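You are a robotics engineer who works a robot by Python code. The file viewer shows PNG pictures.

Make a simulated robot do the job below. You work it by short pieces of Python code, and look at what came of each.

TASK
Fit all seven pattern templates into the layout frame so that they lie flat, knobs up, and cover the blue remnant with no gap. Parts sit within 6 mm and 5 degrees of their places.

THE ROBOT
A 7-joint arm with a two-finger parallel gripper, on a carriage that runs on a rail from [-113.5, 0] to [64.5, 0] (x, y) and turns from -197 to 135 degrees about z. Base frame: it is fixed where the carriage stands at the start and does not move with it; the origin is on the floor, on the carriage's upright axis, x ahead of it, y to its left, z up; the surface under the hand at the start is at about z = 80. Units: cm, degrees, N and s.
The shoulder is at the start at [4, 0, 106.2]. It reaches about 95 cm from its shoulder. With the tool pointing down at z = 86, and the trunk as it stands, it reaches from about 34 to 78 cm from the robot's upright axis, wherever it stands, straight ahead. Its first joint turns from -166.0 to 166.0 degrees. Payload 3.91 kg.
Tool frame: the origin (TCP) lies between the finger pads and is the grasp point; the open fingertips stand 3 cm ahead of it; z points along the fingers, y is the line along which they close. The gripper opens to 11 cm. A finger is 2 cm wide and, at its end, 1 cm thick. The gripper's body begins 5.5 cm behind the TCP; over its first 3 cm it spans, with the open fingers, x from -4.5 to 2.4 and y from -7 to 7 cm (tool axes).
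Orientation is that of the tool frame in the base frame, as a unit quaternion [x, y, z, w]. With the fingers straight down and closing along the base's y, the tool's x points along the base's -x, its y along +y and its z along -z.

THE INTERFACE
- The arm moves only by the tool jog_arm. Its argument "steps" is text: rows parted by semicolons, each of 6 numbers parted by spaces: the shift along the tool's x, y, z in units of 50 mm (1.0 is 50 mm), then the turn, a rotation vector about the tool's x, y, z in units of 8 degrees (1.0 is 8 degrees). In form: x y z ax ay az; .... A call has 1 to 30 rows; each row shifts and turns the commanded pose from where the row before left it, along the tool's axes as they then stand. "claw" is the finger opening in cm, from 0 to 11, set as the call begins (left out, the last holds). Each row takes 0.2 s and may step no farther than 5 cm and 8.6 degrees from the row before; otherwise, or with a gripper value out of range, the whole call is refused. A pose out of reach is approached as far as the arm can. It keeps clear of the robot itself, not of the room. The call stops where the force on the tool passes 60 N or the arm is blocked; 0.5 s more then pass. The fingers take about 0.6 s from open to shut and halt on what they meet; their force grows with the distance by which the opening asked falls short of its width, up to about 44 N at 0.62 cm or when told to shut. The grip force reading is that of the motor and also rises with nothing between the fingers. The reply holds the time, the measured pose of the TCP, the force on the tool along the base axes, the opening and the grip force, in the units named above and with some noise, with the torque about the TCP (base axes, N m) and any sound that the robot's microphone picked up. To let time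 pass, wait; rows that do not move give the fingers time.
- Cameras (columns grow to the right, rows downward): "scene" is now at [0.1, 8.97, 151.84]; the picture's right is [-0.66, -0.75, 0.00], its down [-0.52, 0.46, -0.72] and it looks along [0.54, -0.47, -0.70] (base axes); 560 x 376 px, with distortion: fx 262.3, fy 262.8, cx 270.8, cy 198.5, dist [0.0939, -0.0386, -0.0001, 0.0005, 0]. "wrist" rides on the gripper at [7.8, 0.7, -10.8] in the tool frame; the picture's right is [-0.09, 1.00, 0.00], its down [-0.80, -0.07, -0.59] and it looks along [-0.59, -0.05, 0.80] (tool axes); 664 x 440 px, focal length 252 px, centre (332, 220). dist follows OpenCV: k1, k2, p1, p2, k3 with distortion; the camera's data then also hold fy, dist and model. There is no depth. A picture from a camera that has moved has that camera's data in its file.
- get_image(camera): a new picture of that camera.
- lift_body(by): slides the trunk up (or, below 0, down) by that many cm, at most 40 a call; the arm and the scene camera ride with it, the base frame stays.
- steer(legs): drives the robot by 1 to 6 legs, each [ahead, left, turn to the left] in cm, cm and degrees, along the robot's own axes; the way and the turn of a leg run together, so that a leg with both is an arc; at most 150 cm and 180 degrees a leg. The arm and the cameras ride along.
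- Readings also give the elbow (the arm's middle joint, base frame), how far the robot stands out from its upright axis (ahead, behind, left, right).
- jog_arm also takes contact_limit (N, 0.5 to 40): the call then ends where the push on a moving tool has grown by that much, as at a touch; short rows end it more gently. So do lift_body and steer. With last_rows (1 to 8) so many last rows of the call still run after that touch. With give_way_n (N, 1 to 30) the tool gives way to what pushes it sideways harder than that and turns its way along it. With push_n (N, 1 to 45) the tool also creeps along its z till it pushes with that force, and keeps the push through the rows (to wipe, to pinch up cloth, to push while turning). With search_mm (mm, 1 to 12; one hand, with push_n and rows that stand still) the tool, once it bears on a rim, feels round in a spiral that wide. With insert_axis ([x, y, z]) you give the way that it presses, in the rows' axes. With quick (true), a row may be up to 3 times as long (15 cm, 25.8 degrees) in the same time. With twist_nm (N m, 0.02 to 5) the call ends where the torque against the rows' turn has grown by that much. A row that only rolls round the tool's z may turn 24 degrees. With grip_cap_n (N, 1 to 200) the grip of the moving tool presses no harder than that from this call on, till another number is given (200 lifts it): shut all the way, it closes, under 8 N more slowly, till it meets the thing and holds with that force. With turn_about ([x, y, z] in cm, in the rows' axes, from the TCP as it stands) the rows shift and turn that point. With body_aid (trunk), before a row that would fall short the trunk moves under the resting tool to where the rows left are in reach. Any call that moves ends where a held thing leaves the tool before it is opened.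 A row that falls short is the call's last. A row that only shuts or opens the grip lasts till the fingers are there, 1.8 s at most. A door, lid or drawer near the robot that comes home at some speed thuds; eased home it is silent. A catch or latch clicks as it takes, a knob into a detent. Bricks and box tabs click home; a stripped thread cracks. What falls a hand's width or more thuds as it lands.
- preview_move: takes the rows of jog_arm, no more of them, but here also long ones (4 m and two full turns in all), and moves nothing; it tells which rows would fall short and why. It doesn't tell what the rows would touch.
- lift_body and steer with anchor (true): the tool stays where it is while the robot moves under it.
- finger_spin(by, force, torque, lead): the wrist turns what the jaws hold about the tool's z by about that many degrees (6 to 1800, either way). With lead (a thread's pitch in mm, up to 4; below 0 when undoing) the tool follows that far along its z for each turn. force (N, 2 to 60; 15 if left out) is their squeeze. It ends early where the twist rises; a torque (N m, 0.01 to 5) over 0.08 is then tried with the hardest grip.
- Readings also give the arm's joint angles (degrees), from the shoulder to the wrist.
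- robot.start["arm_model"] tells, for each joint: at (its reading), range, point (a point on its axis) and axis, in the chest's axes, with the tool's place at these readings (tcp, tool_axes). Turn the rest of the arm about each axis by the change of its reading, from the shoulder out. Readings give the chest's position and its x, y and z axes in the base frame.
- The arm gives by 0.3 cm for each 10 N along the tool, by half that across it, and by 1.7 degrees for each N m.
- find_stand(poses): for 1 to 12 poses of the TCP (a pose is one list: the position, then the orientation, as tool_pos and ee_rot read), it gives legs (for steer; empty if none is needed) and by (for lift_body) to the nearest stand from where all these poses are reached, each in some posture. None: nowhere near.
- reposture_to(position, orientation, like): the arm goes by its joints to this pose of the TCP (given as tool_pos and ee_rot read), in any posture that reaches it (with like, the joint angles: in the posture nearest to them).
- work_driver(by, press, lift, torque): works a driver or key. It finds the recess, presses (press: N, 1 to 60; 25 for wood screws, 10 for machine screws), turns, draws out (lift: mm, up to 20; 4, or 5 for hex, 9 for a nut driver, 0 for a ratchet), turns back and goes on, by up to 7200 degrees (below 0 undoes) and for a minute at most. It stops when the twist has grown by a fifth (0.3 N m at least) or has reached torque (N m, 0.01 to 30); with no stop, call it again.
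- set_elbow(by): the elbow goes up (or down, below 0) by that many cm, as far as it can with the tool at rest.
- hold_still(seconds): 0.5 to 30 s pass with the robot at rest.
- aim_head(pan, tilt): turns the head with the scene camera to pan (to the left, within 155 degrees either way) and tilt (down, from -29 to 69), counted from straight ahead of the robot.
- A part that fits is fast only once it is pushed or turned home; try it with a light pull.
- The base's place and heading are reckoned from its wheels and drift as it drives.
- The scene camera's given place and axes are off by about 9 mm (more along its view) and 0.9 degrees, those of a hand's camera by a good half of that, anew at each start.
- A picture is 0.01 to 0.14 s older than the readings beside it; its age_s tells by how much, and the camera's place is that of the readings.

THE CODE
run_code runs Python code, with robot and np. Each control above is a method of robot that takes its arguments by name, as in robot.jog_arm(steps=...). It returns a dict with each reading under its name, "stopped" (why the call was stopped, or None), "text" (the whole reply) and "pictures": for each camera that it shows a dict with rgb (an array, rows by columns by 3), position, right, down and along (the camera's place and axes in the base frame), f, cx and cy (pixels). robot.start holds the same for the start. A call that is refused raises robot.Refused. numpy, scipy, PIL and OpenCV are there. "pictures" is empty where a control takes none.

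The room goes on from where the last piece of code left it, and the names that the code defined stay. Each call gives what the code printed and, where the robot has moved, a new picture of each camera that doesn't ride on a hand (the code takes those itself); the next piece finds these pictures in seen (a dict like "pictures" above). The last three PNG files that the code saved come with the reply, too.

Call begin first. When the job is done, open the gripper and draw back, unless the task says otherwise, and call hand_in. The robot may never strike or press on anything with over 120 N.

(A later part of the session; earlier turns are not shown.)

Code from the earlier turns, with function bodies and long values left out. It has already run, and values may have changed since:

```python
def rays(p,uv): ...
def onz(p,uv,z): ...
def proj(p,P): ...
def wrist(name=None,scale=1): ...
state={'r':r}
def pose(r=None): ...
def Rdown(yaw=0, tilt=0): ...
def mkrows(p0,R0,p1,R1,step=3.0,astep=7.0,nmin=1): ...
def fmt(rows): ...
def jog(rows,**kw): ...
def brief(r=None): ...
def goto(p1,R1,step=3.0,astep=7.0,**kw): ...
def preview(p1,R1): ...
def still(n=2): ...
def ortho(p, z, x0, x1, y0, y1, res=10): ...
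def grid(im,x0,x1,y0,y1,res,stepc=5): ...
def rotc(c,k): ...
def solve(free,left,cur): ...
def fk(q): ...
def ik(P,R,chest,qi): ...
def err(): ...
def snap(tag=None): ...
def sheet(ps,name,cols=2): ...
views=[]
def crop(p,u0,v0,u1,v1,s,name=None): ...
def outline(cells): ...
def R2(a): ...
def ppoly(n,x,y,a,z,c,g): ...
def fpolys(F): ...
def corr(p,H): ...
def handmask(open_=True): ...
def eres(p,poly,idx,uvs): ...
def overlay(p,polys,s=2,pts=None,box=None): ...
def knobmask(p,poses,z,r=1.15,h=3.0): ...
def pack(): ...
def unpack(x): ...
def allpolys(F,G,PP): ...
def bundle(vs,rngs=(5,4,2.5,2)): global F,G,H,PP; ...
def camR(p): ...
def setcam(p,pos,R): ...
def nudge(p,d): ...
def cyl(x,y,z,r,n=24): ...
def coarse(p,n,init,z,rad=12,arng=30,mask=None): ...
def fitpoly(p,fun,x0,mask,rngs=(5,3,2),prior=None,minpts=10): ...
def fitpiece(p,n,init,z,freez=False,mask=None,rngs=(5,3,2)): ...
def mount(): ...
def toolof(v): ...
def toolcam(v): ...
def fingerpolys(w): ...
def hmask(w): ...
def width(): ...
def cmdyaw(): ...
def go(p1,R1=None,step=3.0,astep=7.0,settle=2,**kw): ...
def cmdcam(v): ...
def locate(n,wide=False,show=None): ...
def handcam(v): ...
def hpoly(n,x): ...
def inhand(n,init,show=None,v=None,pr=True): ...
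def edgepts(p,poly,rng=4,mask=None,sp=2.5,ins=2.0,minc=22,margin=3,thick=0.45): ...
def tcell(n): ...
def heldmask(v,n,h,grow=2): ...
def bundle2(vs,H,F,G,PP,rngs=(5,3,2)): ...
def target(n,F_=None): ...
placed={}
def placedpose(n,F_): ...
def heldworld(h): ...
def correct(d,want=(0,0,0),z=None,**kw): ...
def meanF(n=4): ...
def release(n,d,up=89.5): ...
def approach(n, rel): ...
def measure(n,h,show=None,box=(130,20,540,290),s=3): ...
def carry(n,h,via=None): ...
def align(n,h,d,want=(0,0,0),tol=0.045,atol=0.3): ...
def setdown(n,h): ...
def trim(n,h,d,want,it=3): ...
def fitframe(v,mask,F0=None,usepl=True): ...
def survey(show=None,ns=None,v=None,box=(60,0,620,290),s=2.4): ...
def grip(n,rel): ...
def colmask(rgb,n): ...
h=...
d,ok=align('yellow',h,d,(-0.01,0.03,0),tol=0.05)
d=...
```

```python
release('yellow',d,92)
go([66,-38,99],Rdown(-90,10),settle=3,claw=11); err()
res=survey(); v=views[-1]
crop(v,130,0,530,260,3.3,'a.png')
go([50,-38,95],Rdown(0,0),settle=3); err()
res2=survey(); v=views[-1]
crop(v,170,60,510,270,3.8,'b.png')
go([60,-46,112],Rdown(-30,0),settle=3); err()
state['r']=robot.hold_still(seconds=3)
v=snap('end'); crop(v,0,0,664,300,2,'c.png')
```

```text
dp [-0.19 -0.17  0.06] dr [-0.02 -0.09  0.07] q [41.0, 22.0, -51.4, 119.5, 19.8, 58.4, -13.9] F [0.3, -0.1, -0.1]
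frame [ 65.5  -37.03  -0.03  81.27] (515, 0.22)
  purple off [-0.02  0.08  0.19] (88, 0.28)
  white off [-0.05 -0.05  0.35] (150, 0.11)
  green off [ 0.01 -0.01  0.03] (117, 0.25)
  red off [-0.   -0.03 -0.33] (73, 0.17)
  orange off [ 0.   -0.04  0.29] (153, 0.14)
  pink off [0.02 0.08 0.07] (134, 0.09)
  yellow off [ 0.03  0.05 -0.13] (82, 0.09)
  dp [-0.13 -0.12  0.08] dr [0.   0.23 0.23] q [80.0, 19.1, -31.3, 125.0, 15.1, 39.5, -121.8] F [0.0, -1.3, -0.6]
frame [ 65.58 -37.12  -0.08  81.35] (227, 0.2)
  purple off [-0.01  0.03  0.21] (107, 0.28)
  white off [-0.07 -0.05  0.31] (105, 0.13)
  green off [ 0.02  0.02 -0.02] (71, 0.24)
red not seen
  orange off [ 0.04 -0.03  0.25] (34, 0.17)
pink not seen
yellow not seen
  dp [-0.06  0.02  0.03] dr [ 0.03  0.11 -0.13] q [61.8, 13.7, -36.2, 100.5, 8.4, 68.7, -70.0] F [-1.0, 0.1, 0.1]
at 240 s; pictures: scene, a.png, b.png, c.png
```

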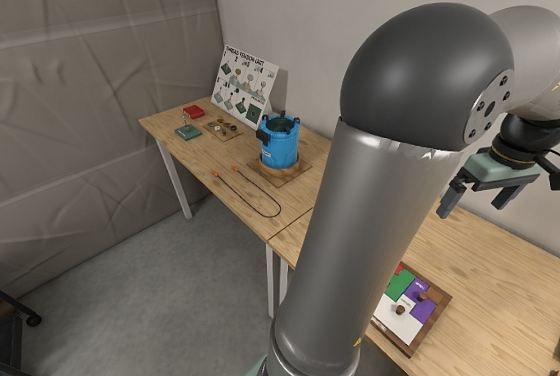

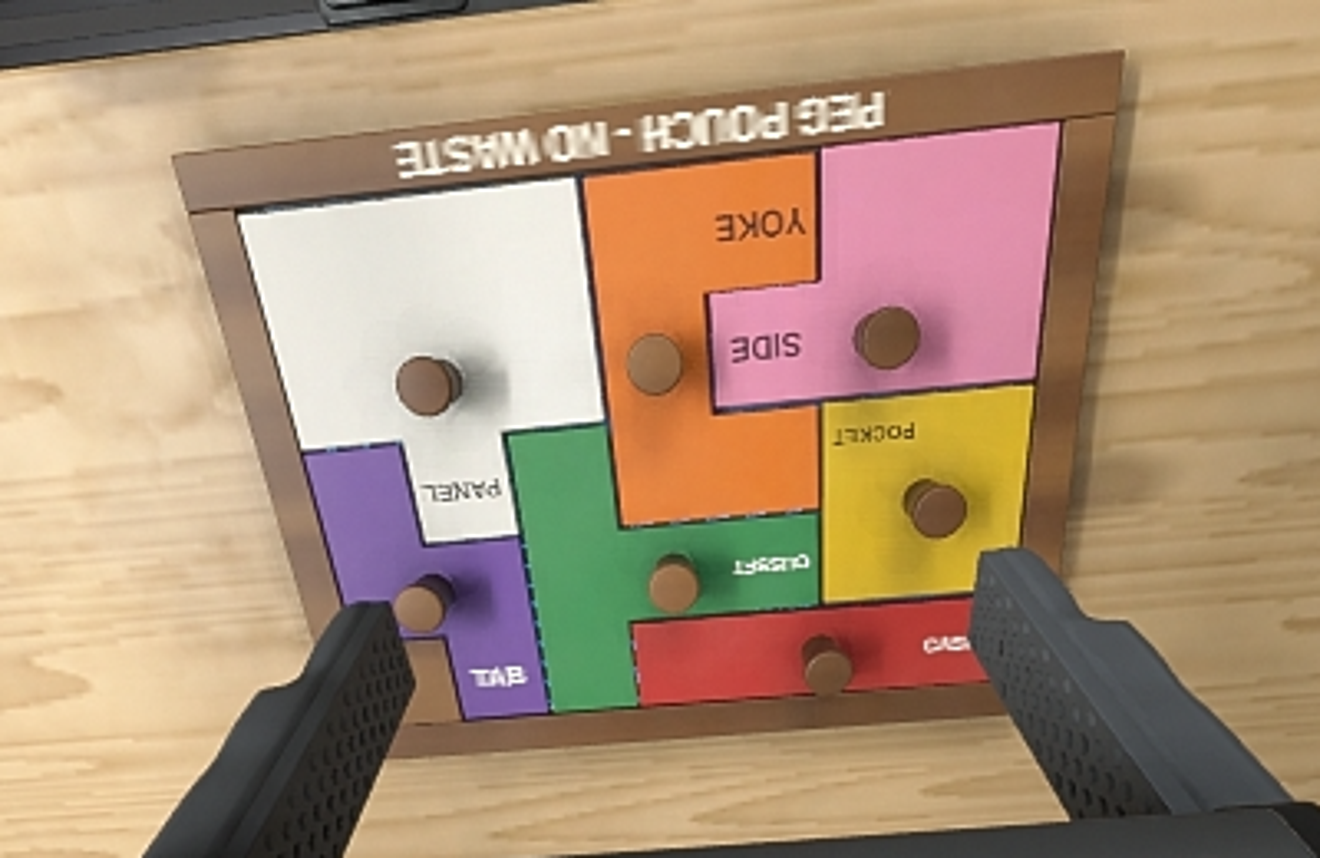

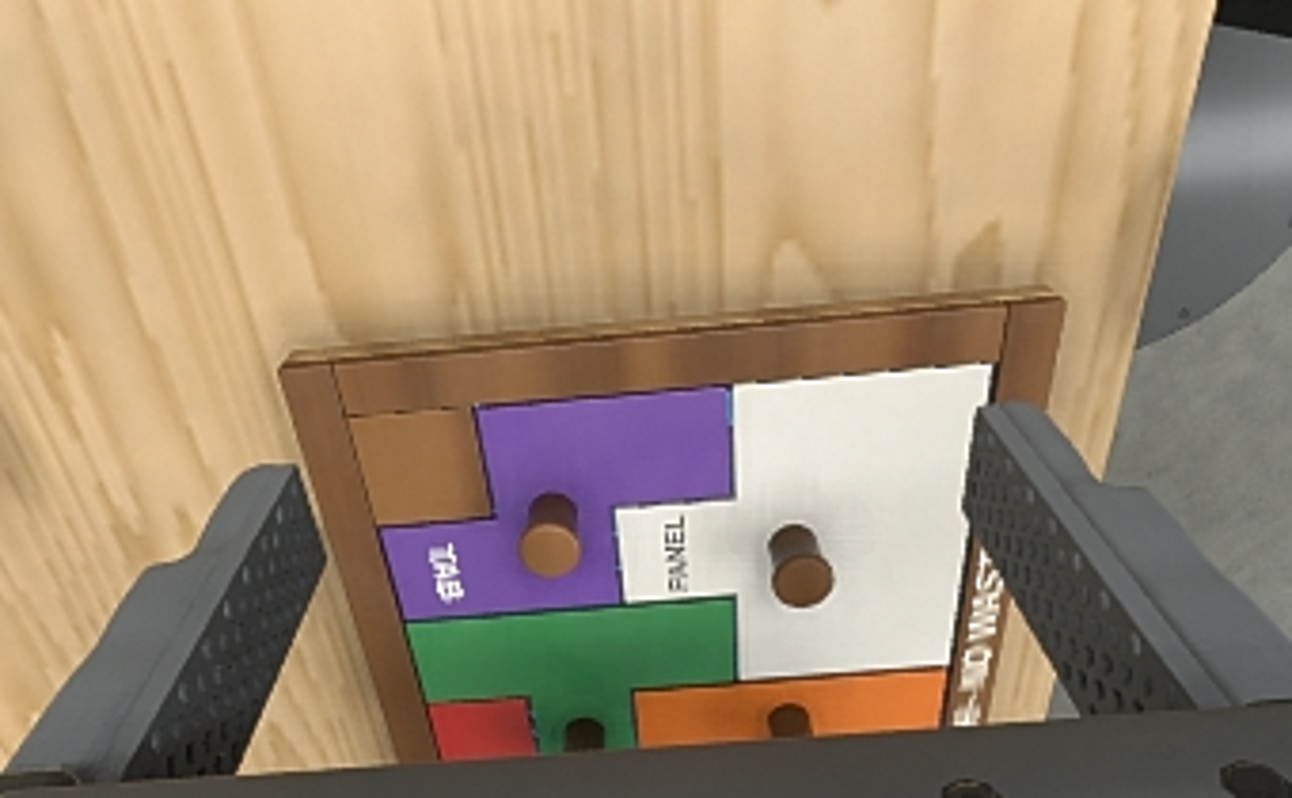

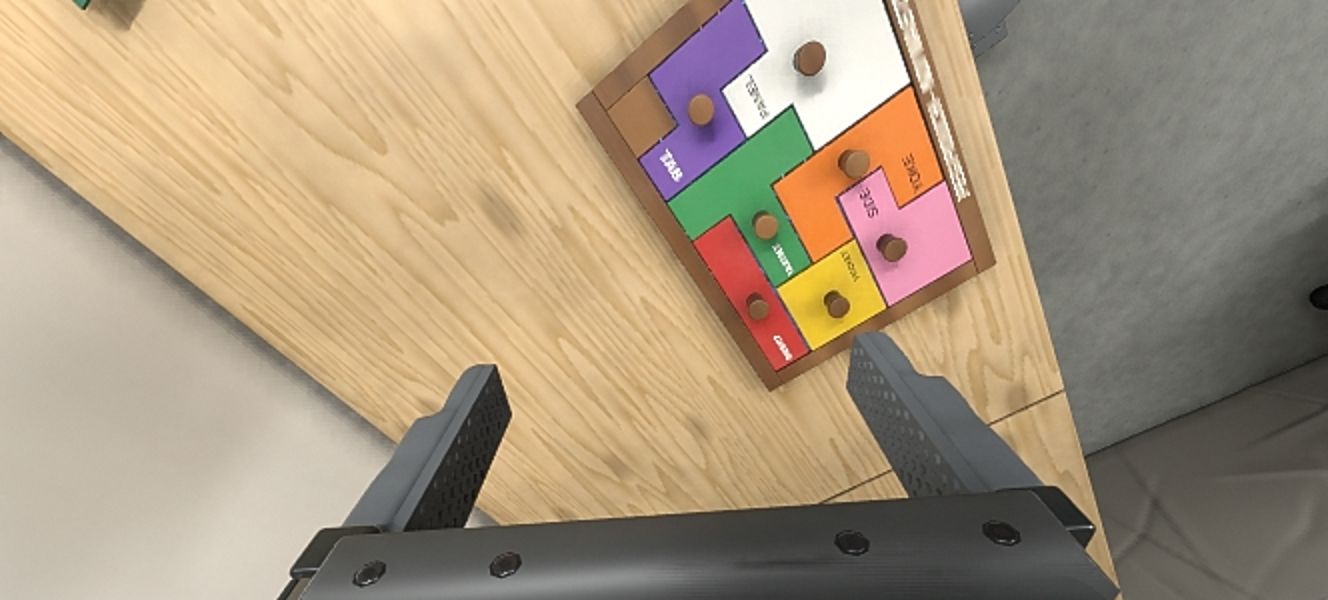

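Request:
hand_in()

```text
Handed in.
```

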